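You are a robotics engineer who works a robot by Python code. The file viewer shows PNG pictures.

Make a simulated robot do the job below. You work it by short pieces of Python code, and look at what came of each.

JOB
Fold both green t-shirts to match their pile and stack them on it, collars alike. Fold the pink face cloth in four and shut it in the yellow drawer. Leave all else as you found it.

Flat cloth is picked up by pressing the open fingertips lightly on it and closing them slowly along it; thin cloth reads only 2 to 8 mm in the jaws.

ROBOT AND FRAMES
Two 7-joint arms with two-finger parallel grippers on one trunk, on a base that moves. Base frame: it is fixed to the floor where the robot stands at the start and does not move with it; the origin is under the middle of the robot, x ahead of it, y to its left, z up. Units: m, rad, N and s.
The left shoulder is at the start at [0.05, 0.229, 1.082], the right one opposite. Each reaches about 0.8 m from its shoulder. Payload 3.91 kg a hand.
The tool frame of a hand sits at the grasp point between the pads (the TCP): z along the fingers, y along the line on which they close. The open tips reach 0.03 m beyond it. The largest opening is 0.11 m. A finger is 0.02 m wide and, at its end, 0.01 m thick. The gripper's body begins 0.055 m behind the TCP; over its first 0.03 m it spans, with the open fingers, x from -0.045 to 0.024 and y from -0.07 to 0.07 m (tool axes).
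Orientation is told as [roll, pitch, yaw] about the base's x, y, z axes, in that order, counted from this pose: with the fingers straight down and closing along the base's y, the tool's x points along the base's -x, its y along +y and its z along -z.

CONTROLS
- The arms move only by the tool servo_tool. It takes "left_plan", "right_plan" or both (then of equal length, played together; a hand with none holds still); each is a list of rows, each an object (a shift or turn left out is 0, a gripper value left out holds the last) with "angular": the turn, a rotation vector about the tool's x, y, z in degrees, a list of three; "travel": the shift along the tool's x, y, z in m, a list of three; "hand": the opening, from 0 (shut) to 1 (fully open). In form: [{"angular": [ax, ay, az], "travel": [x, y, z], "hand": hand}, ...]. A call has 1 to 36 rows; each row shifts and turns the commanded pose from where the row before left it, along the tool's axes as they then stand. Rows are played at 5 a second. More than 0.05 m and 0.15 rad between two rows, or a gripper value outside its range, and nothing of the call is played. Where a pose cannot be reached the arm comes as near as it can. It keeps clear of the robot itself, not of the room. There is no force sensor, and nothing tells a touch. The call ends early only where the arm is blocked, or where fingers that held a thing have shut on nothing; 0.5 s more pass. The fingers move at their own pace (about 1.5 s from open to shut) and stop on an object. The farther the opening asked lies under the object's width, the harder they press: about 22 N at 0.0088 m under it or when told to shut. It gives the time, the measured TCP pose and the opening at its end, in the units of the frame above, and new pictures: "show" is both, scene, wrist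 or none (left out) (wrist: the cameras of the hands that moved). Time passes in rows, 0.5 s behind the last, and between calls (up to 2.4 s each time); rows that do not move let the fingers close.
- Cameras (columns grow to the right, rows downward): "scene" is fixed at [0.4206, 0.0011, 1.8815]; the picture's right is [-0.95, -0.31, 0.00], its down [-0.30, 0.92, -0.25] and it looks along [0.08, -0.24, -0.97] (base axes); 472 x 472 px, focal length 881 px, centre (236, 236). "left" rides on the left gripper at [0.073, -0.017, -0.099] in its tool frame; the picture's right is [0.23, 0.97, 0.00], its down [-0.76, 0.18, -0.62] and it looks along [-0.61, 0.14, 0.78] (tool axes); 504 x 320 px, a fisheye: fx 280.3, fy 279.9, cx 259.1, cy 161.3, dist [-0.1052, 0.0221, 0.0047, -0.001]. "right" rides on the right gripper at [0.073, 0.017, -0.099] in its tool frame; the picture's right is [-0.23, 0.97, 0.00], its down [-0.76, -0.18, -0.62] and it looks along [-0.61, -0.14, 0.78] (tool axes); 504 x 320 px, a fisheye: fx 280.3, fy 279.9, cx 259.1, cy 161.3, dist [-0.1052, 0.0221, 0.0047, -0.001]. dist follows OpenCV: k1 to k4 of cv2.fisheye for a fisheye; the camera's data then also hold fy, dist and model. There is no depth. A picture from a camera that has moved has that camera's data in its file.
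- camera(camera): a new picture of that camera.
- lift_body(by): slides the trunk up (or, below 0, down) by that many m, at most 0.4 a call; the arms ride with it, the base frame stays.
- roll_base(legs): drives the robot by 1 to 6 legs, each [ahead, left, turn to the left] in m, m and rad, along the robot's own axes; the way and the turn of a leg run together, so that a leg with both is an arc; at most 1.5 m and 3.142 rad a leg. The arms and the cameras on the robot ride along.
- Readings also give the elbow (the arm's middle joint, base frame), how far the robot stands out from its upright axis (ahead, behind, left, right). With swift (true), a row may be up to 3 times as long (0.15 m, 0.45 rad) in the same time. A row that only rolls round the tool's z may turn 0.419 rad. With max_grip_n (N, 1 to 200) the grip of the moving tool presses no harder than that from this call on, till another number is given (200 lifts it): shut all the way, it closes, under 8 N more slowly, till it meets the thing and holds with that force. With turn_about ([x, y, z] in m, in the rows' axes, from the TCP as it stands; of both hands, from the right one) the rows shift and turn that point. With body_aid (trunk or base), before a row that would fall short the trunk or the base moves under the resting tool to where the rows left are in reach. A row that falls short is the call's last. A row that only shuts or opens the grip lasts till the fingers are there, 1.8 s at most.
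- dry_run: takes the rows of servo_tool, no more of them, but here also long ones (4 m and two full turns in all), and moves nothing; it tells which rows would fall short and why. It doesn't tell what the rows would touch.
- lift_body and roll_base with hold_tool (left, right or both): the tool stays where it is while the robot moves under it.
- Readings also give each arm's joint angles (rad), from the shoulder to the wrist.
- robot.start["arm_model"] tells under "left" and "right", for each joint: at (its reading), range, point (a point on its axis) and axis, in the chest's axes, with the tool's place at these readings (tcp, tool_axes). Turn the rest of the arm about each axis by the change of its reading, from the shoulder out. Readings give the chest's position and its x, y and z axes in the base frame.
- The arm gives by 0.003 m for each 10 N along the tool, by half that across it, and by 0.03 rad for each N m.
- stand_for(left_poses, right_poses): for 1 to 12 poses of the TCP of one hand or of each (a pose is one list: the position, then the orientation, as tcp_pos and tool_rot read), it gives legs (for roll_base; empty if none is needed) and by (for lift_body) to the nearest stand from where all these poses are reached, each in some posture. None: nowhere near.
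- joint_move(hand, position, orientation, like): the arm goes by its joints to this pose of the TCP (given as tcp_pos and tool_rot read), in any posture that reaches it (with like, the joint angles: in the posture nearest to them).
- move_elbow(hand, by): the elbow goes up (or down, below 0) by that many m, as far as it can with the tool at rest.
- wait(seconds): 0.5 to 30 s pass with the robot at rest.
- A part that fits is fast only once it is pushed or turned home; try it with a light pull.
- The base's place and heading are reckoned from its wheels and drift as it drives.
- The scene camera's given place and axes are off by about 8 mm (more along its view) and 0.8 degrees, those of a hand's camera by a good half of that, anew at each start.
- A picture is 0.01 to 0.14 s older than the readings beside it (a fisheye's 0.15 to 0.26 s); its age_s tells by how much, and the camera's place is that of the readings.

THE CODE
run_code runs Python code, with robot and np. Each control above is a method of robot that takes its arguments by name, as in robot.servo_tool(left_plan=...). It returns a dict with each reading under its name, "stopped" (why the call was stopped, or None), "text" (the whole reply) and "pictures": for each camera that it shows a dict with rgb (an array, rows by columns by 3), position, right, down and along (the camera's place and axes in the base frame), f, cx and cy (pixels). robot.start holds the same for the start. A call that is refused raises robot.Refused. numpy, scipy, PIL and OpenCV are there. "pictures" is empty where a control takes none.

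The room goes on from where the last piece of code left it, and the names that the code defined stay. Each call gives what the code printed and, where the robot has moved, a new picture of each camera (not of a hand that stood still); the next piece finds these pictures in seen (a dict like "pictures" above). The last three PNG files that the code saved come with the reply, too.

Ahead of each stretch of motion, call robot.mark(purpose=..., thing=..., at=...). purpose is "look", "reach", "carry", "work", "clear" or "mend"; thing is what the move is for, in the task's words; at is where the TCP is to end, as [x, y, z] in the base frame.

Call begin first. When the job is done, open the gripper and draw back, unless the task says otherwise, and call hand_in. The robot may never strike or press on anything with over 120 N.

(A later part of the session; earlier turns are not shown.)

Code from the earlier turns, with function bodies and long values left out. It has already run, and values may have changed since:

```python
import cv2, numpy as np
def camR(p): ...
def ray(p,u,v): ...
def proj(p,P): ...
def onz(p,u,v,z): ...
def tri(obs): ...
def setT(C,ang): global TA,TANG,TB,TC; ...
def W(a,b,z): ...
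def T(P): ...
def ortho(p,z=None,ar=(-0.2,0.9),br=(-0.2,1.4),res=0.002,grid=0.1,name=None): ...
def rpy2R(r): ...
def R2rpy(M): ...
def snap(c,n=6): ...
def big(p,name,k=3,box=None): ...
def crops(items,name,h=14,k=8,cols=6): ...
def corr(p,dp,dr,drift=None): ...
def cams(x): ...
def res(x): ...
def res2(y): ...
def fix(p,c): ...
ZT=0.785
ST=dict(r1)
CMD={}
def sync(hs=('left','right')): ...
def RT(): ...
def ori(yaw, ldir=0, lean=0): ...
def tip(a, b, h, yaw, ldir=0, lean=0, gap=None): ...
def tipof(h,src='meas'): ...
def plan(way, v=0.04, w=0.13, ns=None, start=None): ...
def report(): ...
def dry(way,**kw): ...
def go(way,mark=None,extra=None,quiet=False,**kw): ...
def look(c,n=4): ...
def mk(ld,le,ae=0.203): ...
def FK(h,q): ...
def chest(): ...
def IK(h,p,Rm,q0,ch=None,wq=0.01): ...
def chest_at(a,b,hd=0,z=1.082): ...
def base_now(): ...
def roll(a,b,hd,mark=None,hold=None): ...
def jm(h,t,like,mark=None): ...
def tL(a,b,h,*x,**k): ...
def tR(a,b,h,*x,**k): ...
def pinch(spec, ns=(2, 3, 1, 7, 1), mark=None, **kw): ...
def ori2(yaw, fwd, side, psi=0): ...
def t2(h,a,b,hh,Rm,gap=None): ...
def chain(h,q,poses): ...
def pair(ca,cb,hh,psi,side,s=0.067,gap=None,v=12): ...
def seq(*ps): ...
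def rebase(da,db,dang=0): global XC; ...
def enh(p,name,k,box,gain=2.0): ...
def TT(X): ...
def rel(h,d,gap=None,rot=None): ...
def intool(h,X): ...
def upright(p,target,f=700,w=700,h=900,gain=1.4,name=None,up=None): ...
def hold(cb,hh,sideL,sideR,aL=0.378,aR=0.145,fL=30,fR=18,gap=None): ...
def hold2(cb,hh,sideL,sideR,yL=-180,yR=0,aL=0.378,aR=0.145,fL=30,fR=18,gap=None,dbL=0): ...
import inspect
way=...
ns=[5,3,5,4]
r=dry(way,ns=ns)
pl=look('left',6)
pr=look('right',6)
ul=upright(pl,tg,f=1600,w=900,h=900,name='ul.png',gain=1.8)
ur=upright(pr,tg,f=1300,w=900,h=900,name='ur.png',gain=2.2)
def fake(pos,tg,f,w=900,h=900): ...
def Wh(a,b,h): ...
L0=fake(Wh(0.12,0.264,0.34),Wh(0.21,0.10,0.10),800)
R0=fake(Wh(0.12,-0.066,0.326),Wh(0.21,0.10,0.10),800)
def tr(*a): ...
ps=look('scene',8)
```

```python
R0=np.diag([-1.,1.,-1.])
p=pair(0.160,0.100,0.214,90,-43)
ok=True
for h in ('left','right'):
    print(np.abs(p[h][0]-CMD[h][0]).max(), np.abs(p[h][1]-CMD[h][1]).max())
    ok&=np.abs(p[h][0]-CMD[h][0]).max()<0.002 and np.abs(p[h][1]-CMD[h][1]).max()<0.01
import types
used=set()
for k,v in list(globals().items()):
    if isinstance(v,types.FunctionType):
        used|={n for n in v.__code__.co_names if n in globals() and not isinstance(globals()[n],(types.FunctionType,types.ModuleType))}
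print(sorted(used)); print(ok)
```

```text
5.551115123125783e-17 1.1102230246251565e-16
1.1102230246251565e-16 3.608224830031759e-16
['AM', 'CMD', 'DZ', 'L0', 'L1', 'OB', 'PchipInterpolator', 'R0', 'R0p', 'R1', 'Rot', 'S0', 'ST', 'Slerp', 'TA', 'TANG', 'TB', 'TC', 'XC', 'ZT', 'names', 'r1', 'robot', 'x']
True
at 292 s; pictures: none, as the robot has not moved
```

```python
def allnames(c):
    s=set(c.co_names)
    for k in c.co_consts:
        if isinstance(k,types.CodeType): s|=allnames(k)
    return s
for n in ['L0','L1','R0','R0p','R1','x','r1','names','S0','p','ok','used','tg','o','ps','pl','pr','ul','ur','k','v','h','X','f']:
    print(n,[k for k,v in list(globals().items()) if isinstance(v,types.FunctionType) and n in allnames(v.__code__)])
```

```text
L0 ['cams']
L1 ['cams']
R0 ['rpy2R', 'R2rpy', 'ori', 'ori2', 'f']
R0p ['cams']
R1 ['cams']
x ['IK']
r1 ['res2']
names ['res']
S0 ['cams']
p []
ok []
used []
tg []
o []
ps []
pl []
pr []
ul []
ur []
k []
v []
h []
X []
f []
at 292 s; pictures: none, as the robot has not moved
```

```python
way=seq(pair(0.122,0.101,0.196,90,-41),pair(0.085,0.102,0.155,90,-38),pair(0.060,0.103,0.115,90,-37),pair(0.046,0.103,0.082,90,-36))
ns=[4,4,3,3]
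r=dry(way,ns=ns); print(r['text'][:300])
if 'every row' in r['text']:
    go(way,ns=ns,mark=('carry','green t-shirt'))
    ps=look('scene'); pl=look('left'); pr=look('right')
    tg=W(0.13,0.10,ZT+0.065)
    ul=upright(pl,tg,f=600,w=900,h=700,name='ul.png')
    ur=upright(pr,tg,f=600,w=900,h=700,name='ur.png')
    o=ortho(ps,z=0.86,ar=(-0.05,0.35),br=(-0.05,0.35),res=0.0005,grid=0.05,name='o.png')
```

```text
14 rows: every row is in reach
every row is in reach
14 rows
left tip [0.0463 0.1702 0.0818] cmd [0.046 0.17  0.082] roterr 0.004 gap 0.0065 q [2.056, 0.342, -2.173, 2.311, 0.881, -1.038, 0.607] elb [-0.04  0.46  1.21]
right tip [0.0467 0.0365 0.0746] cmd [0.046 0.036 0.075] roterr 0.008 gap 0.0084 q [1.47, 0.871, -1.681, 2.429, 0.745, -1.292, 0.031] elb [-0.1  -0.31  1.06]
t 294.9 stopped None base [-0.3601  0.1484] -0.6 chest z 1.0823
at 295 s; pictures: scene, right, left, ul.png, ur.png, o.png
```

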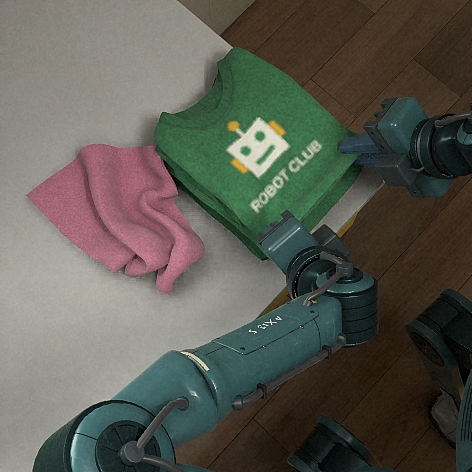

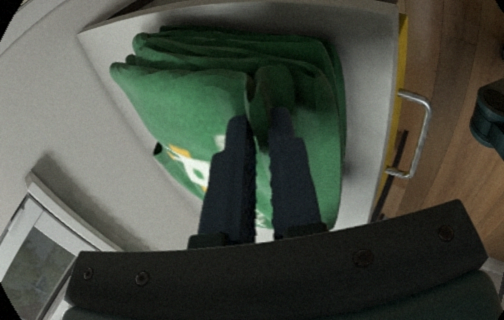

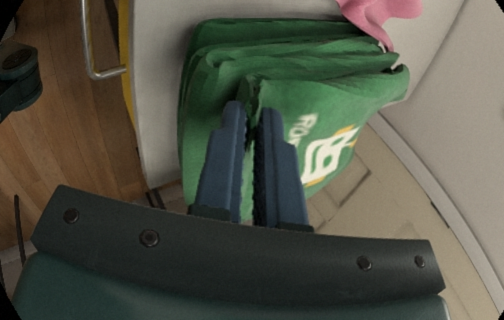

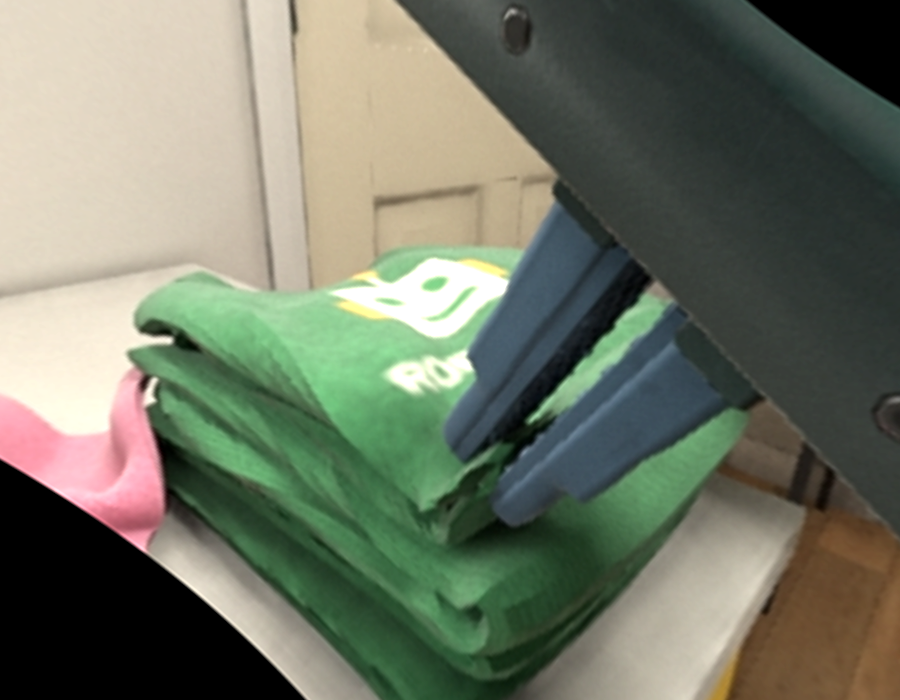

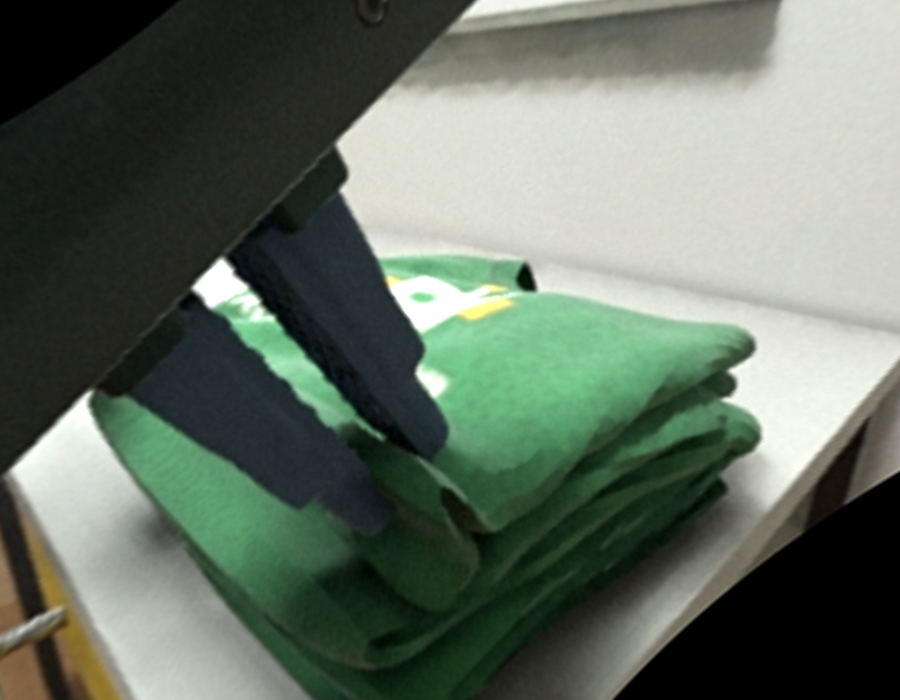

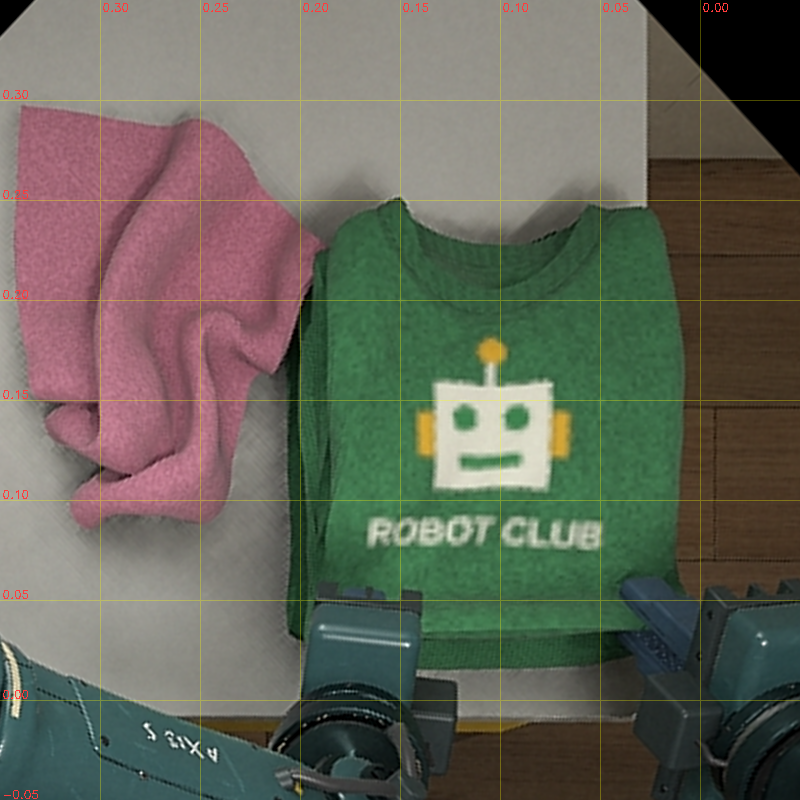

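```python
def sp(u,v,z=0.86,ar=(-0.05,0.35),br=(-0.05,0.35),res=0.0005):
    a=ar[1]-v*res;b=br[1]-u*res
    return proj(ps,W(a,b,z))
for nm,uv,lv in [('eyeR',(517,418),(435,284)),('eyeL',(465,418),(390,300)),('earL',(425,433),(360,312)),('R',(378,531),(400,378))]:
    q=sp(*uv); print(nm); tr((ps,q[0],q[1]),(ul,*lv))
q=sp(560,435); print('earR'); tr((ps,q[0],q[1]),(ur,487,309))
q=sp(517,418); print('eyeR'); tr((ps,q[0],q[1]),(ur,421,297))
q=sp(400,198); print('neckL'); tr((ps,q[0],q[1]),(ur,528,263))
```

```text
eyeR
[0.138 0.098 0.092] ([0.0018, 0.0018],)
eyeL
[0.138 0.123 0.091] ([0.0014, 0.0014],)
earL
[0.13  0.144 0.093] ([0.0016, 0.0016],)
R
[0.083 0.167 0.092] ([0.0021, 0.0021],)
earR
[0.128 0.076 0.089] ([0.0019, 0.0019],)
eyeR
[0.129 0.102 0.091] ([0.0096, 0.0096],)
neckL
[0.249 0.152 0.076] ([0.0027, 0.0027],)
at 295 s; pictures: none, as the robot has not moved
```

```python
way=seq(pair(0.032,0.103,0.076,90,-36))
ns=[3]
r=dry(way,ns=ns); print(r['text'][:300])
if 'every row' in r['text']:
    go(way,ns=ns,mark=('carry','green t-shirt'))
    ps=look('scene'); pl=look('left'); pr=look('right')
    tg=W(0.13,0.10,ZT+0.065)
    ul=upright(pl,tg,f=600,w=900,h=700,name='ul.png')
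    ur=upright(pr,tg,f=600,w=900,h=700,name='ur.png')
    o=ortho(ps,z=0.86,ar=(-0.05,0.35),br=(-0.05,0.35),res=0.0005,grid=0.05,name='o.png')
```

```text
3 rows: every row is in reach
every row is in reach
3 rows
left tip [0.0326 0.1704 0.076 ] cmd [0.032 0.17  0.076] roterr 0.004 gap 0.0065 q [2.035, 0.332, -2.169, 2.349, 0.848, -1.079, 0.656] elb [-0.04  0.46  1.21]
right tip [0.0323 0.0361 0.0691] cmd [0.032 0.036 0.069] roterr 0.007 gap 0.0084 q [1.447, 0.874, -1.693, 2.473, 0.703, -1.318, 0.066] elb [-0.1  -0.31  1.05]
t 296.0 stopped None base [-0.3601  0.1484] -0.6 chest z 1.0823
at 296 s; pictures: scene, right, left, ul.png, ur.png, o.png
```

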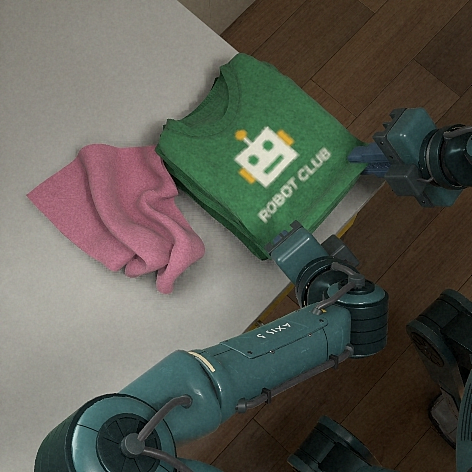

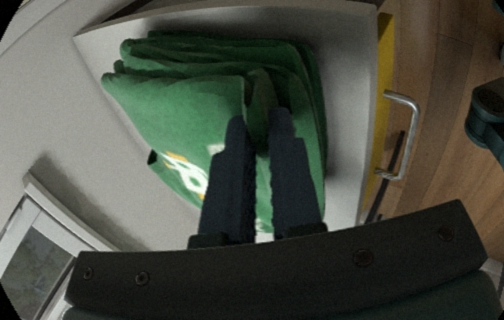

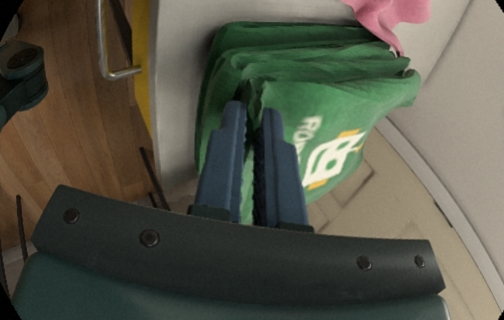

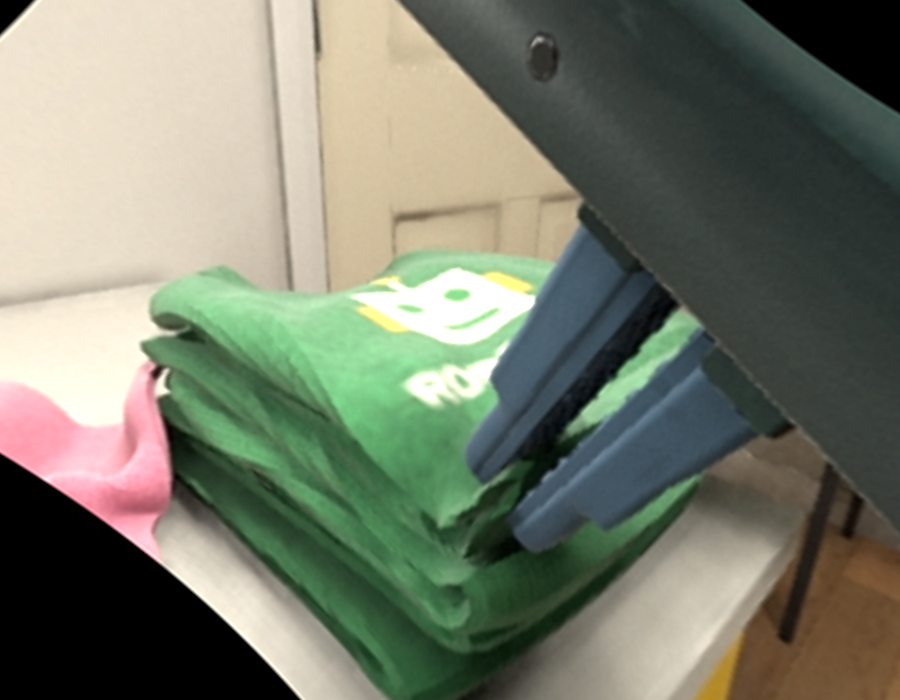

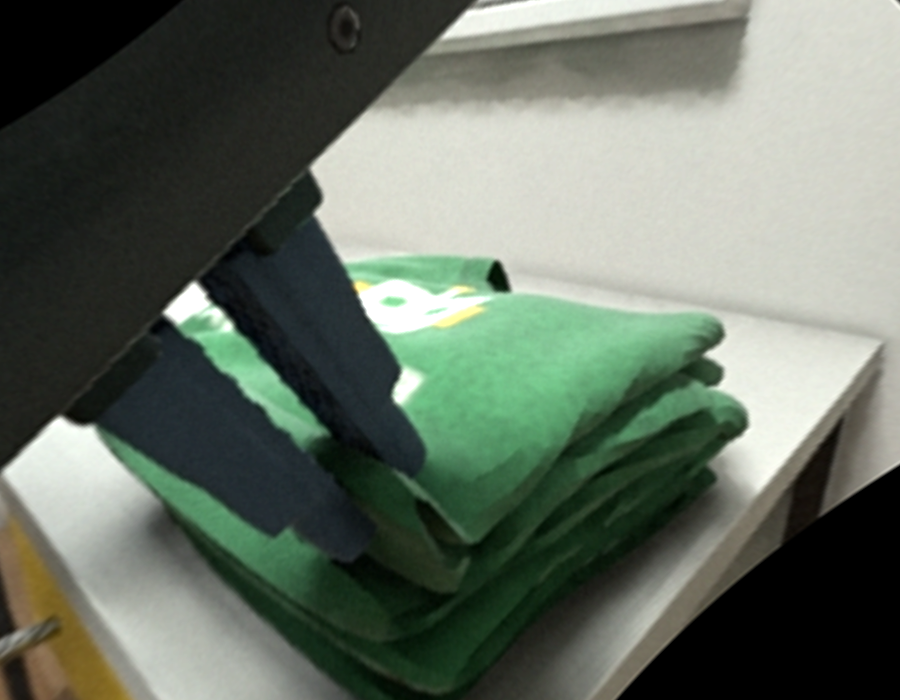

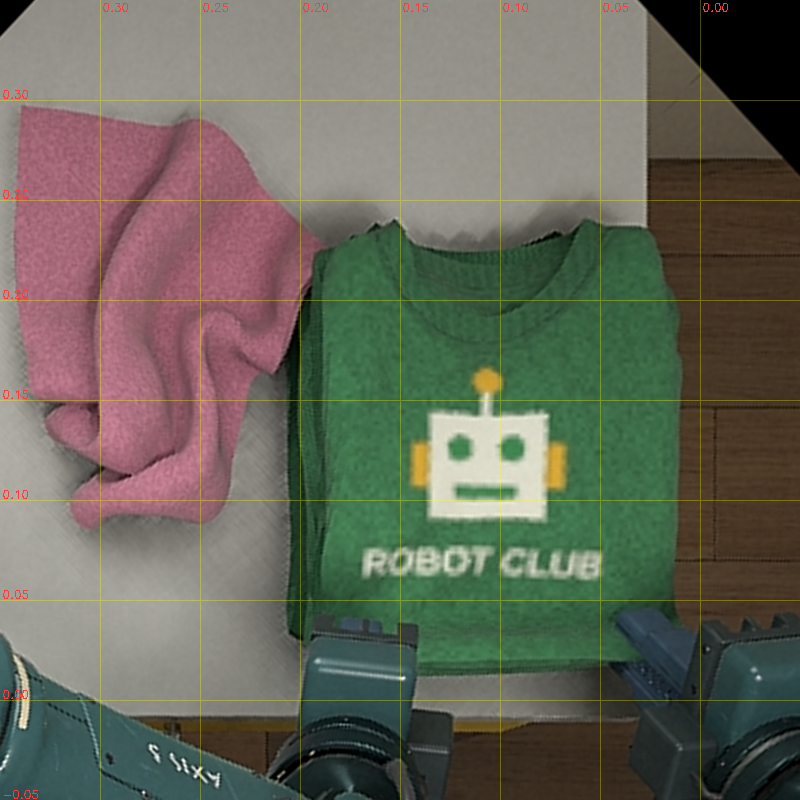

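```python
way=seq(pair(0.030,0.103,0.081,90,-34,gap=0.035),pair(0.016,0.103,0.106,90,-20,s=0.075,gap=0.04),pair(0.025,0.103,0.17,90,-5,s=0.10,gap=0.05))
ns=[4,3,3]
r=dry(way,ns=ns); print(r['text'][:300])
if 'every row' in r['text']:
    go(way,ns=ns,mark=('clear','green t-shirt'))
    ps=look('scene'); pl=look('left'); pr=look('right')
    tg=W(0.13,0.10,ZT+0.065)
    ul=upright(pl,tg,f=700,w=900,h=700,name='ul.png')
    ur=upright(pr,tg,f=700,w=900,h=700,name='ur.png')
    o=ortho(ps,z=0.86,ar=(-0.05,0.35),br=(-0.05,0.35),res=0.0005,grid=0.05,name='o.png')
```

```text
10 rows: every row is in reach
every row is in reach
10 rows
left tip [0.0255 0.204  0.1692] cmd [0.025 0.203 0.17 ] roterr 0.001 gap 0.05 q [2.189, 0.585, -1.97, 2.051, 1.981, -1.101, -0.25] elb [-0.09  0.53  1.23]
right tip [0.0254 0.0033 0.162 ] cmd [0.025 0.003 0.163] roterr 0.007 gap 0.0497 q [1.688, 0.902, -1.435, 2.124, 1.744, -1.494, -0.351] elb [-0.11 -0.32  1.11]
t 299.1 stopped None base [-0.3601  0.1484] -0.6 chest z 1.0841
at 299 s; pictures: scene, right, left, ul.png, ur.png, o.png
```

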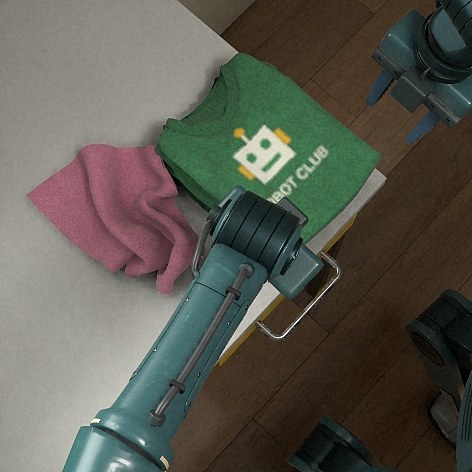

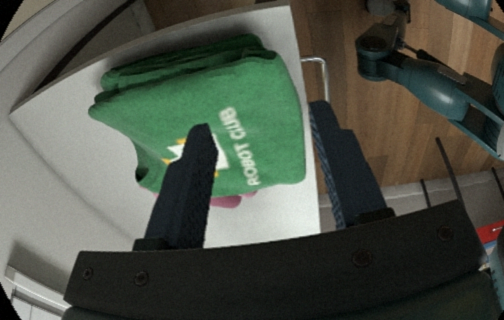

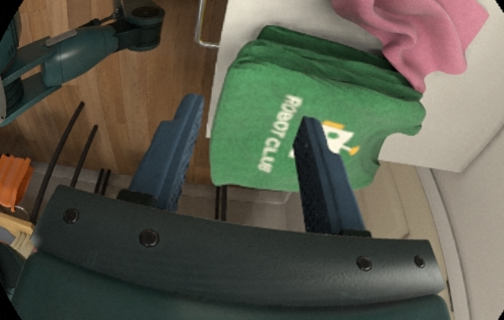

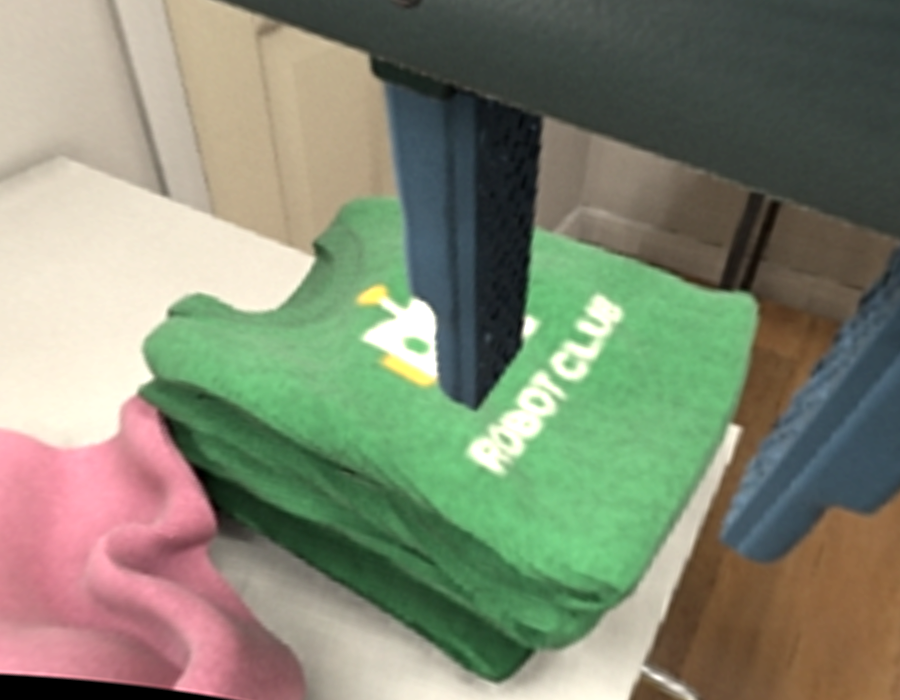

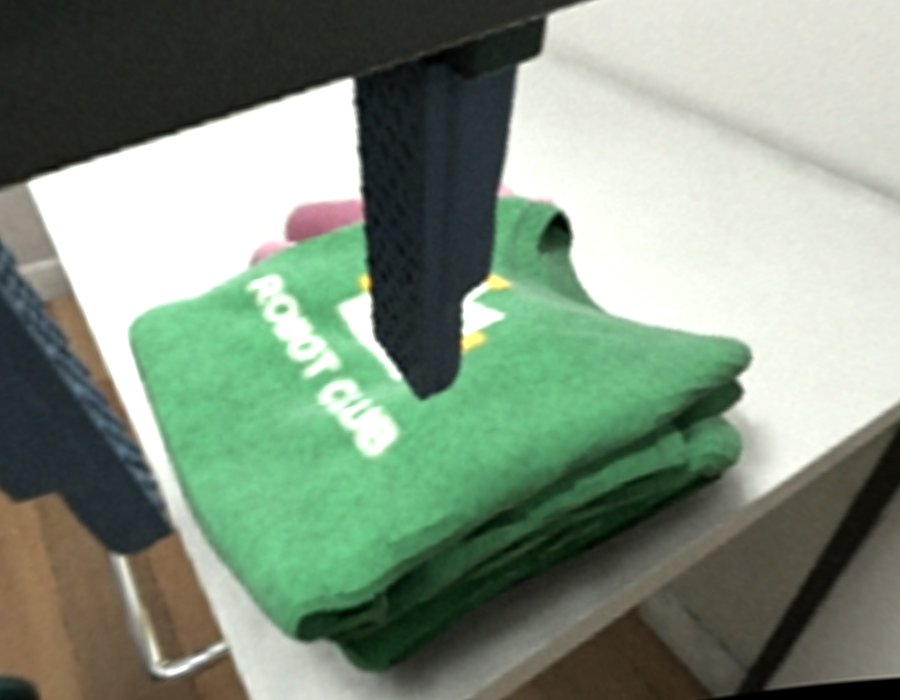

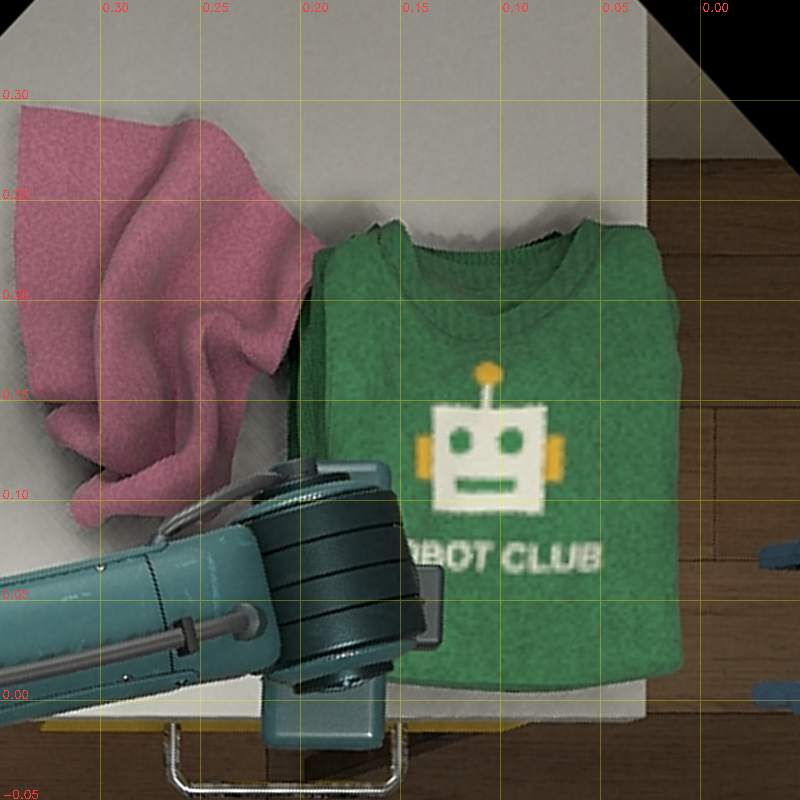

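```python
ps=look('scene',10); pl=look('left',6)
enh(ps,'e.png',5,(15,120,225,310),gain=1.8)
ul=upright(pl,W(0.20,0.25,ZT+0.02),f=1000,w=1000,h=800,name='ul.png',gain=1.1)
o=ortho(ps,z=ZT+0.005,ar=(0.05,0.40),br=(0.1,0.45),res=0.0004,grid=0.05,name='o.png')
print(TT(pl['position']),TT(ps['position']))
```

```text
[0.003 0.3   0.279] [-0.112  0.397  1.088]
at 299 s; pictures: e.png, ul.png, o.png
```

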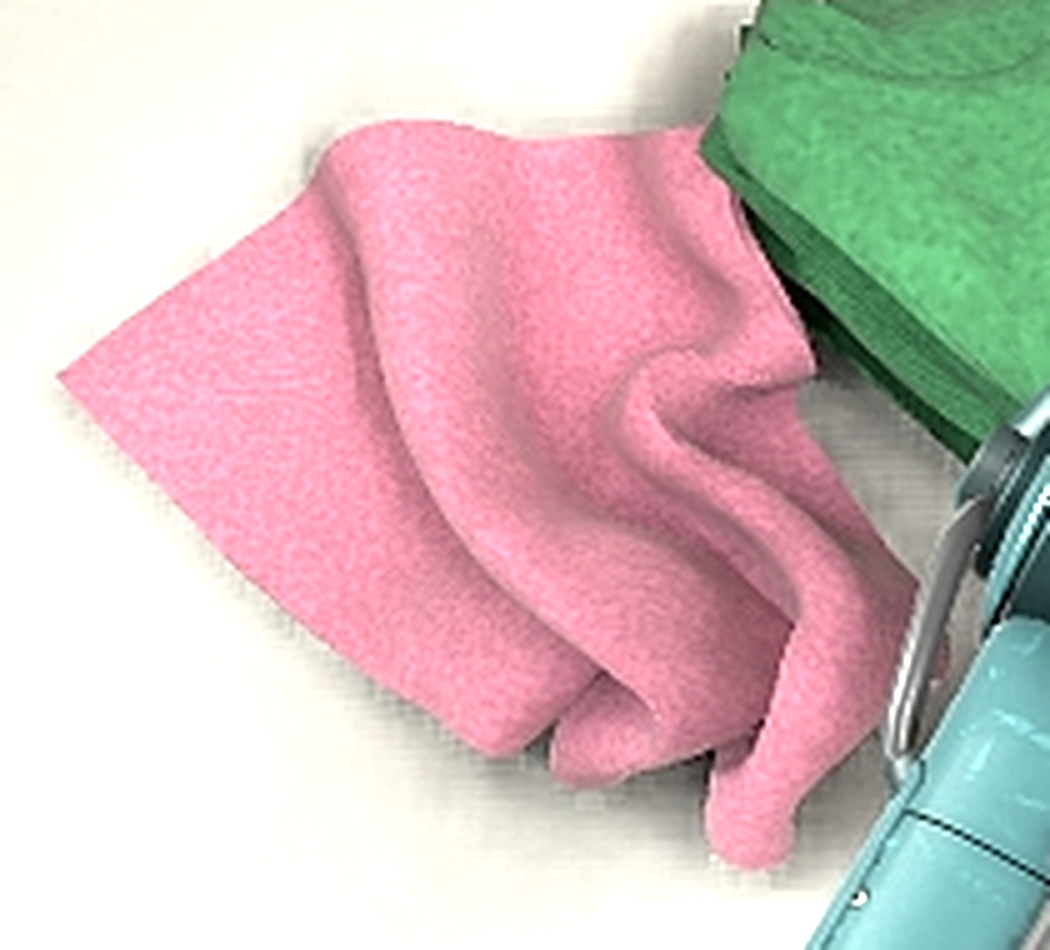

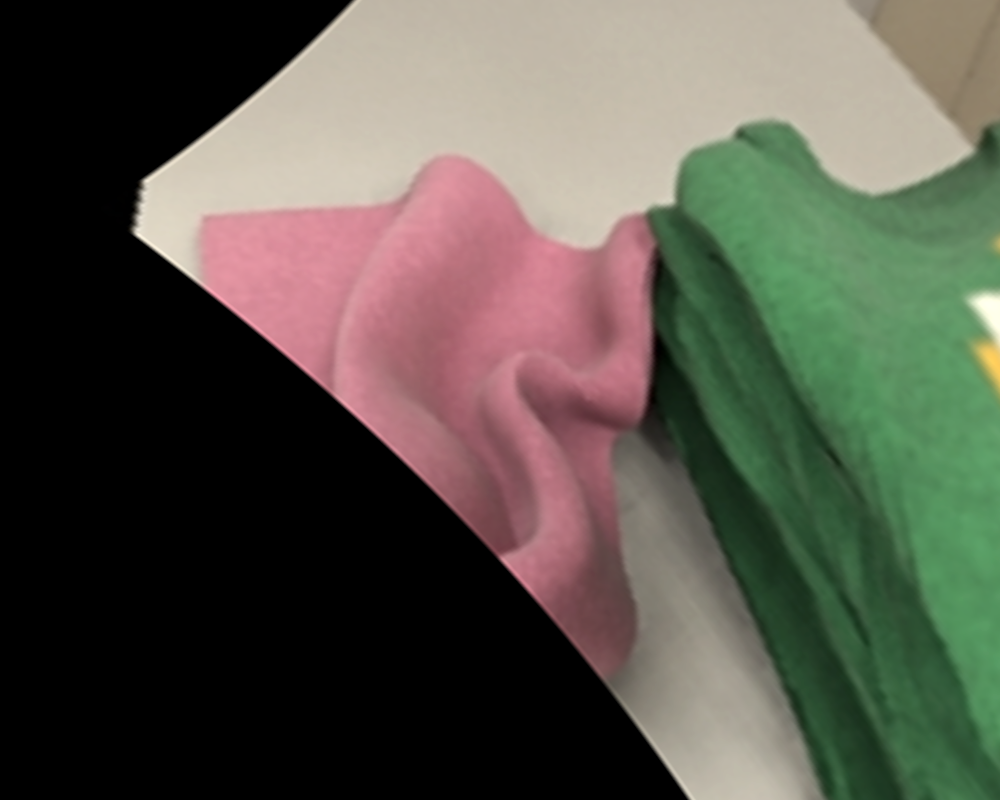

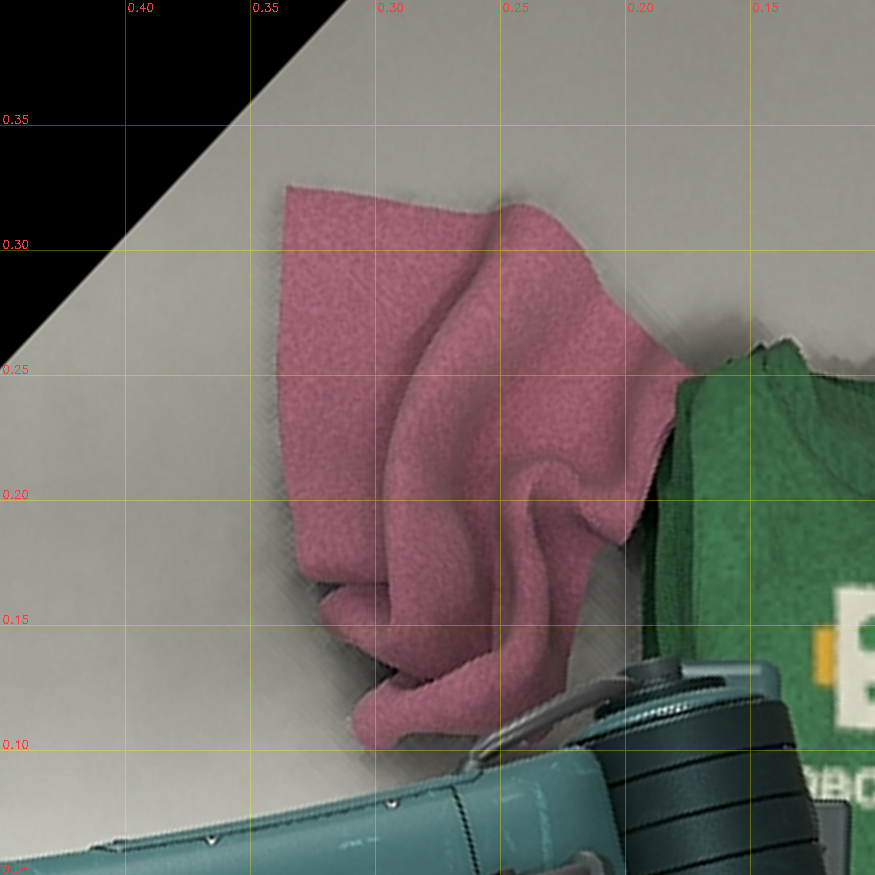

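```python
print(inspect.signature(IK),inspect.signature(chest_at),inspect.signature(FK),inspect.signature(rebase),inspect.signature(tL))
import dis
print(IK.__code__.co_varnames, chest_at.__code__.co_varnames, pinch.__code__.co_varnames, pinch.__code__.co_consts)
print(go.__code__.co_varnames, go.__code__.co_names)
dis.dis(pinch)
```

```text
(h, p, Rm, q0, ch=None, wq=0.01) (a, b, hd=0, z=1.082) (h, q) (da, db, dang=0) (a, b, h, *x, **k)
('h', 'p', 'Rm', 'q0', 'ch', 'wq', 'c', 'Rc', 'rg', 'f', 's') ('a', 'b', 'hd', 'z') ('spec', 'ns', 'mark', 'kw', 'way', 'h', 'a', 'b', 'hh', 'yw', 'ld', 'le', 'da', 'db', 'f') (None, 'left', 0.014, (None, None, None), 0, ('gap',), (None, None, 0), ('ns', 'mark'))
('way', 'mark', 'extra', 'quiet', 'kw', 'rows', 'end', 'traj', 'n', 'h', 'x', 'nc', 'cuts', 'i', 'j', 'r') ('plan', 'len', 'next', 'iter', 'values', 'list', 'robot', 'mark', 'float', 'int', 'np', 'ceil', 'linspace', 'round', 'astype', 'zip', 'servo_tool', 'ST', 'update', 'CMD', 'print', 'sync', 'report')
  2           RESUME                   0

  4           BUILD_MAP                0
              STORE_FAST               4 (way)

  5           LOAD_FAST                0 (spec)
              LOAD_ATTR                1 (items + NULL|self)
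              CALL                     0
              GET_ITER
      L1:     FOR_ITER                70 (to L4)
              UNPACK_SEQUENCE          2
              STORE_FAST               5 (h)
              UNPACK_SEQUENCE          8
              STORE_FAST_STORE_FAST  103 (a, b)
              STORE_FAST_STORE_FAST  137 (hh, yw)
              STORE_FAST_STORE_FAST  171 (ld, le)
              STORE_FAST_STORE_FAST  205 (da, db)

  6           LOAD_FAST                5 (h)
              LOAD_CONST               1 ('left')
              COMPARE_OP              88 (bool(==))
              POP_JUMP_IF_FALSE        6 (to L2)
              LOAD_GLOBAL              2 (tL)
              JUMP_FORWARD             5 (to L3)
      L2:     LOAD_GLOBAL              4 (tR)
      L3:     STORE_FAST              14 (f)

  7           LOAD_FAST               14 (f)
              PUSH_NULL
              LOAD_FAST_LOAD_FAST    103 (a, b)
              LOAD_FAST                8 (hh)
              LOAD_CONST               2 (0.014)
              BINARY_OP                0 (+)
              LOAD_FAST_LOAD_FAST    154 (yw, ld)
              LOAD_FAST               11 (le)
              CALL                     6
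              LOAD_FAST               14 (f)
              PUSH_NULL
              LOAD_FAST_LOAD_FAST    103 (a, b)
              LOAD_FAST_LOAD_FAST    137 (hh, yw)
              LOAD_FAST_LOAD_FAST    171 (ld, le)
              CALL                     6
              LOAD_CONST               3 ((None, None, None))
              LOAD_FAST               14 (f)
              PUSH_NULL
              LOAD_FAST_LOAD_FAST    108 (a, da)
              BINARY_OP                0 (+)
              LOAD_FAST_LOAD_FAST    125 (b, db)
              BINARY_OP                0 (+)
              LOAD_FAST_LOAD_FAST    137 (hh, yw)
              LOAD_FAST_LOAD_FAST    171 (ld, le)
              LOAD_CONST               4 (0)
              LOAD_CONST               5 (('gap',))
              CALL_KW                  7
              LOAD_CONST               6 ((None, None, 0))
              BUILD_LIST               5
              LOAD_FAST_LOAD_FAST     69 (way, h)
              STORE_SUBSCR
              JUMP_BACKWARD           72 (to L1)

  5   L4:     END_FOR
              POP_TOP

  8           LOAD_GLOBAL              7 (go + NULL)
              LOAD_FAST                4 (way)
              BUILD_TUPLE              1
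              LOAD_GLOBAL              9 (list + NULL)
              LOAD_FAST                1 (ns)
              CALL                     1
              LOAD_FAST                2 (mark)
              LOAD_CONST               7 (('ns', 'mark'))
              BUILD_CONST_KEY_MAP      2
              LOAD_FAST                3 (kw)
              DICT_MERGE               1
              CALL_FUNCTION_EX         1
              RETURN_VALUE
at 299 s; pictures: none, as the robot has not moved
```

```python
print([k for k in ST.keys()])
print({k:ST[k] for k in ST if 'left' in k.lower()})
t=tL(0.305,0.32,0.0,-90,0,15); print(t)
```

```text
['stopped', 'text', 'time', 'left_tcp_pos', 'left_tool_rot', 'left_finger_gap', 'left_joint angles', 'left_elbow', 'right_tcp_pos', 'right_tool_rot', 'right_finger_gap', 'right_joint angles', 'right_elbow', 'trunk travel left (down, up)', 'robot x, y, heading', 'stands out', 'chest position', 'chest axes', 'pictures', "left joints allow a turn about the tool's z of", "right joints allow a turn about the tool's z of", 'stopped in leg 1']
{'left_tcp_pos': [0.4837, -0.2282, 0.9834], 'left_tool_rot': [0.089, -0.208, -2.025], 'left_finger_gap': 0.05, 'left_joint angles': [2.189, 0.585, -1.97, 2.051, 1.981, -1.101, -0.25], 'left_elbow': [0.5199, 0.1059, 1.2329], 'trunk travel left (down, up)': [-0.302, 0.201], "left joints allow a turn about the tool's z of": [2.793, -3.84]}
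(array([ 0.7787, -0.2445,  0.814 ]), array([[ 0.4226,  0.8755,  0.2346],
       [ 0.9063, -0.4082, -0.1094],
       [-0.    ,  0.2588, -0.9659]]), None)
at 299 s; pictures: none, as the robot has not moved
```

```python
def chk(h,poses,base,z=1.082,q=None):
    ch=chest_at(*base,z)
    q=np.array(ST[h+'_joint angles']) if q is None else np.array(q)
    for t in poses:
        out=IK(h,t[0],t[1],q,ch)
        q=out[0]; print(h,np.round(q,2),[np.round(x,4) for x in out[1:]])
    return q
print([np.round(j['range'],2) for j in robot.start['arm_model']['left']['joints']] if 'joints' in robot.start['arm_model']['left'] else robot.start['arm_model']['left'].keys())
B=(-0.235,0.39,0)
q=chk('left',[tL(0.2,0.40,0.12,-90,0,5),tL(0.305,0.32,0.0,-90,0,15),tL(0.30,0.50,0.03,-90,0,15),tL(0.33,0.52,0.30,-90,0,35),tL(0.12,0.52,0.12,-90,0,10),tL(0.26,0.52,0.01,-90,0,10)],B)
q=chk('right',[tR(0.2,0.25,0.14,90,0,5),tR(0.305,0.32,0.0,90,0,15),tR(0.33,0.30,0.30,90,0,35),tR(0.12,0.30,0.12,90,0,10),tR(0.26,0.30,0.01,90,0,10)],B)
```

```text
dict_keys(['at', 'range', 'point', 'axis', 'slides', 'tcp', 'tool_axes'])
left [ 2.08  0.22 -2.02  1.72  1.95 -1.18 -0.24] [np.float64(0.0), np.float64(0.0)]
left [ 1.75 -0.14 -2.17  1.15  1.75 -1.   -0.3 ] [np.float64(0.0), np.float64(0.0)]
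left [ 1.95  0.36 -2.28  1.63  1.66 -0.9  -0.37] [np.float64(0.0), np.float64(0.0)]
left [ 2.4   0.49 -2.11  1.66  1.74 -1.13 -0.5 ] [np.float64(0.0), np.float64(0.0)]
left [ 2.34  0.59 -2.22  2.29  1.78 -1.05 -0.09] [np.float64(0.0), np.float64(0.0)]
left [ 1.95  0.43 -2.31  1.74  1.67 -0.9  -0.37] [np.float64(0.0), np.float64(0.0)]
right [ 1.7   0.71 -1.55  1.93  1.62 -1.61 -0.35] [np.float64(0.0), np.float64(0.0)]
right [ 1.47  0.39 -1.72  1.52  1.24 -1.28 -0.37] [np.float64(0.0), np.float64(0.0)]
right [ 1.94  0.48 -1.49  1.62  1.35 -1.55 -0.43] [np.float64(0.0), np.float64(0.0)]
right [ 1.73  0.61 -1.61  2.24  1.53 -1.54  0.06] [np.float64(0.0), np.float64(0.0)]
right [ 1.53  0.49 -1.76  1.68  1.34 -1.31 -0.33] [np.float64(0.0), np.float64(0.0)]
at 299 s; pictures: none, as the robot has not moved
```

```python
roll(-0.235,0.39,0,mark=('reach','pink face cloth',[float(x) for x in W(0.305,0.32,ZT+0.03)]))
ps=look('scene',6); pl=look('left'); pr=look('right')
o=ortho(ps,z=ZT+0.003,ar=(-0.1,0.45),br=(0.0,0.6),res=0.0007,grid=0.05,name='o.png')
o=ortho(pl,z=ZT+0.003,ar=(-0.1,0.45),br=(0.0,0.6),res=0.0007,grid=0.05,name='ol.png')
o=ortho(pr,z=ZT+0.003,ar=(-0.1,0.45),br=(0.0,0.6),res=0.0007,grid=0.05,name='or.png')
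```

```text
left tip [0.1467 0.4537 0.1693] cmd [0.1467 0.4537 0.1693] roterr 0.000 gap 0.05 q [2.189, 0.585, -1.97, 2.051, 1.981, -1.101, -0.25] elb [0.03 0.78 1.23]
right tip [0.1481 0.253  0.1619] cmd [0.1481 0.253  0.1619] roterr 0.000 gap 0.0497 q [1.688, 0.902, -1.435, 2.124, 1.744, -1.494, -0.351] elb [ 0.01 -0.07  1.11]
t 301.9 stopped None base [-0.2419  0.3953] 0.0 chest z 1.0841
at 302 s; pictures: scene, right, left, o.png, ol.png, or.png
```

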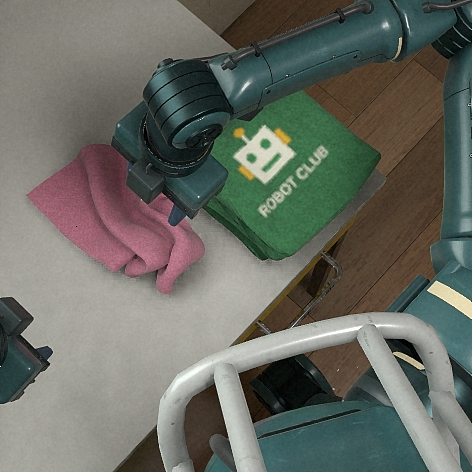

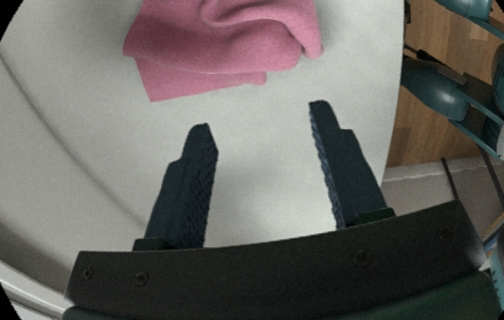

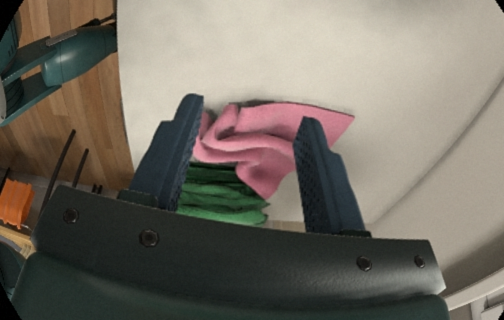

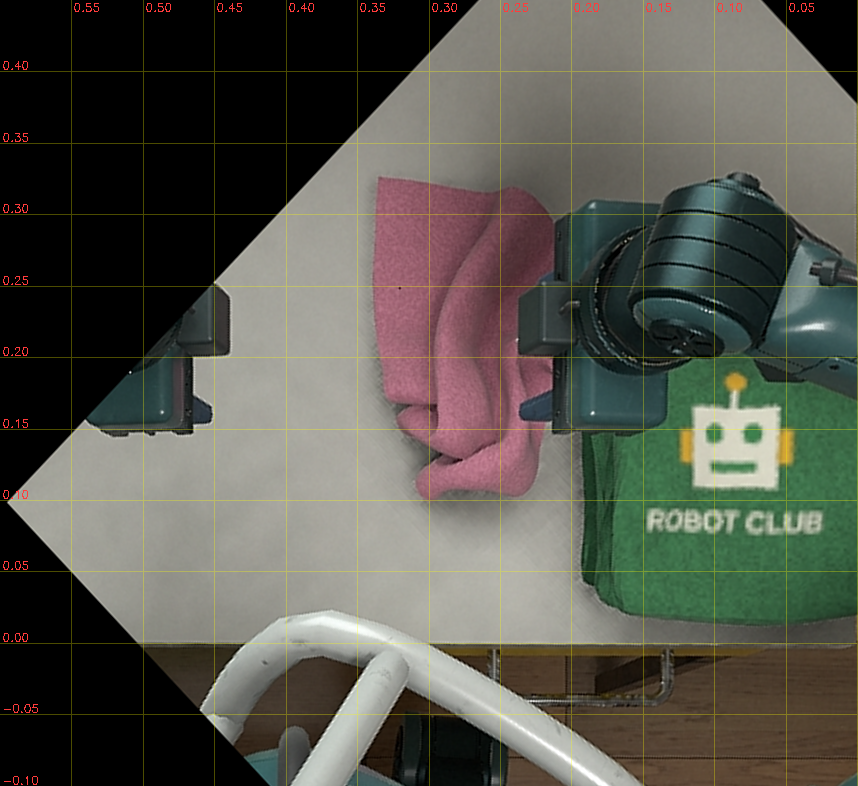

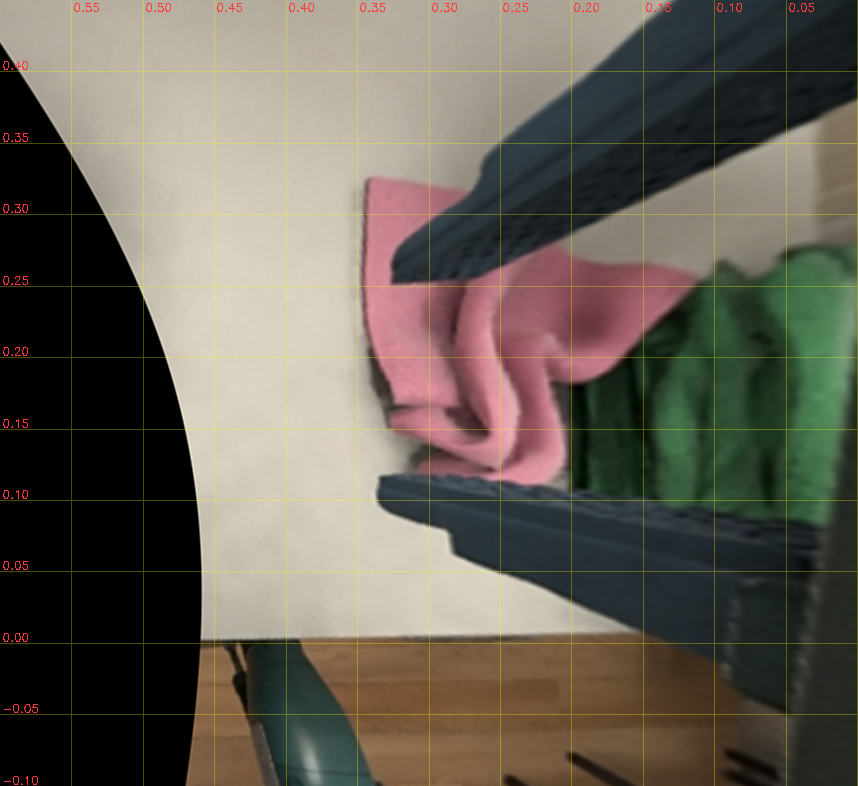

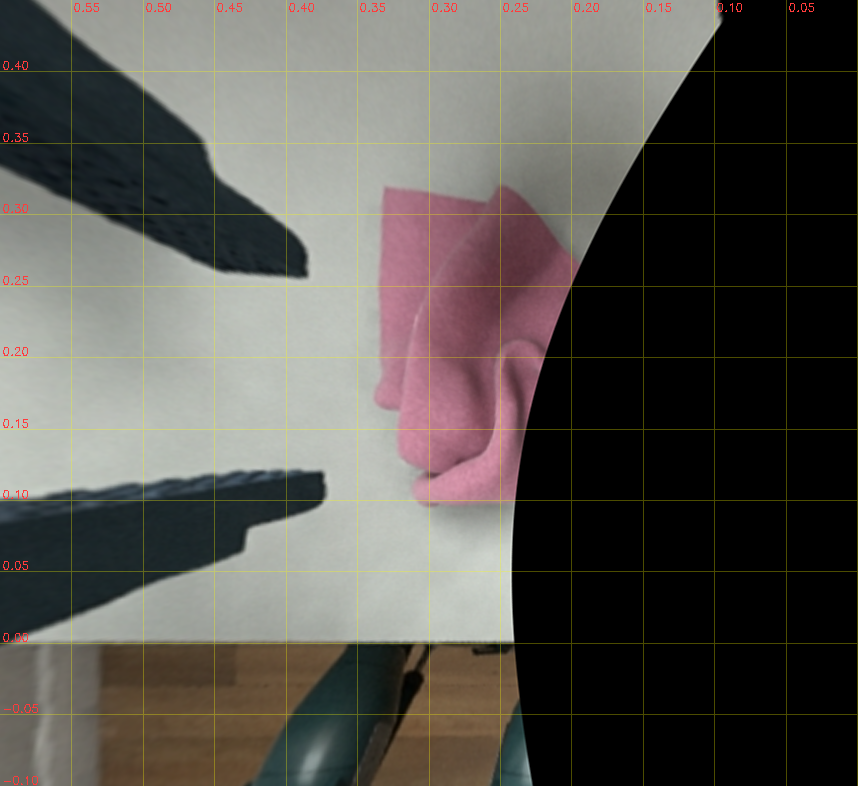

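```python
pl=look('left',8); pr=look('right',8)
ul=upright(pl,W(0.21,0.28,ZT+0.02),f=1300,w=1000,h=700,name='ul.png',gain=1.3)
ur=upright(pr,W(0.21,0.28,ZT+0.02),f=1000,w=1000,h=700,name='ur.png',gain=1.4)
```

```text
at 302 s; pictures: ul.png, ur.png
```

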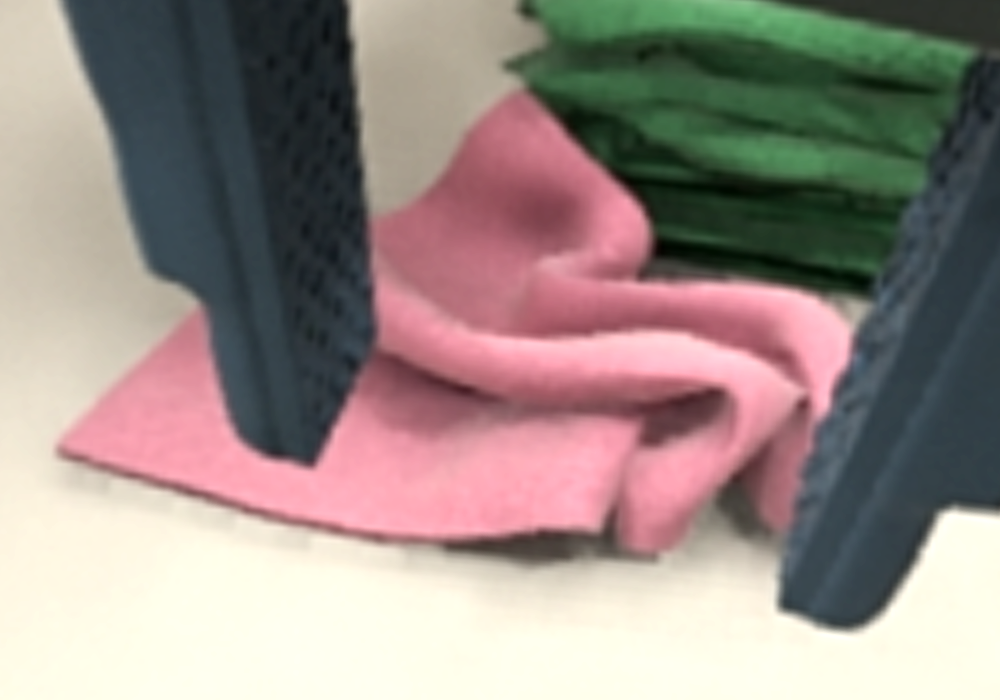

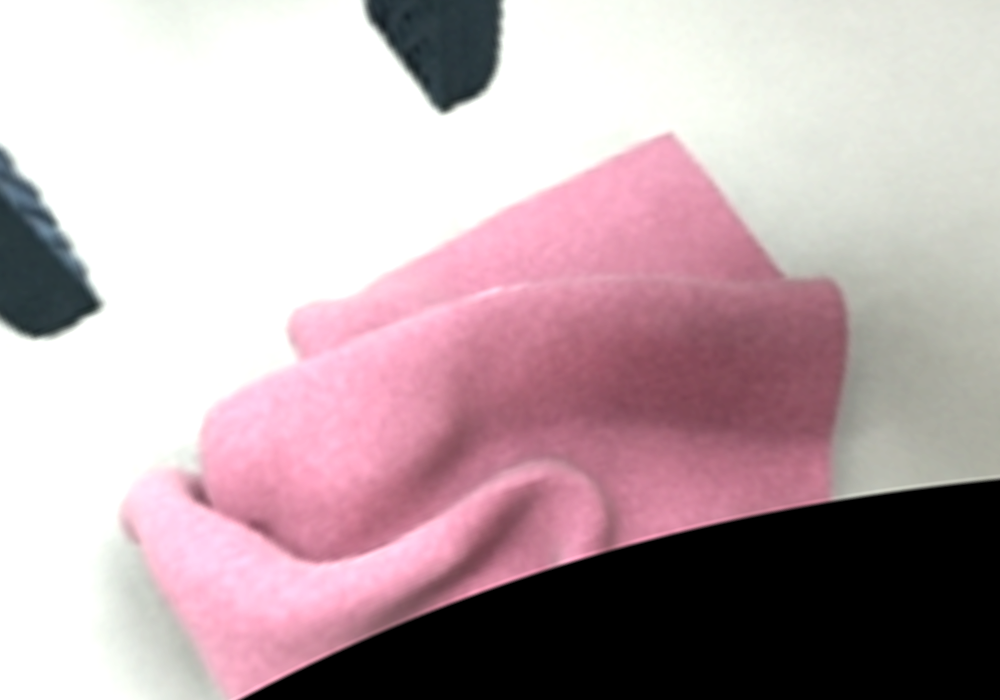

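```python
a0,b0=0.300,0.321
way={'left':[tL(0.265,0.355,0.075,-90,-90,10,gap=0.033),tL(a0,b0,0.016,-90,-90,10),tL(a0,b0,0.0,-90,-90,10),(None,None,None),tL(a0-0.004,b0,0.0,-90,-90,10,gap=0),(None,None,0)]}
ns=[5,3,3,1,7,1]
r=dry(way,ns=ns); print(r['text'][:300])
if 'every row' in r['text']:
    go(way,ns=ns,mark=('reach','pink face cloth'))
    pl=look('left')
    enh(pl,'e.png',4,(130,40,400,260),gain=1.3)
```

```text
20 rows: every row is in reach
every row is in reach
20 rows
left tip [0.2967 0.3212 0.0029] cmd [0.296 0.321 0.   ] roterr 0.005 gap 0.0043 q [1.63, -0.063, -2.011, 0.967, 1.993, -1.101, -0.642] elb [0.12 0.58 1.09]
right tip [0.1478 0.2533 0.1621] cmd [0.1481 0.253  0.1619] roterr 0.000 gap 0.0497 q [1.688, 0.902, -1.435, 2.124, 1.744, -1.494, -0.351] elb [ 0.01 -0.07  1.11]
t 307.8 stopped None base [-0.2418  0.3956] 0.0 chest z 1.0842
at 308 s; pictures: scene, left, e.png
```

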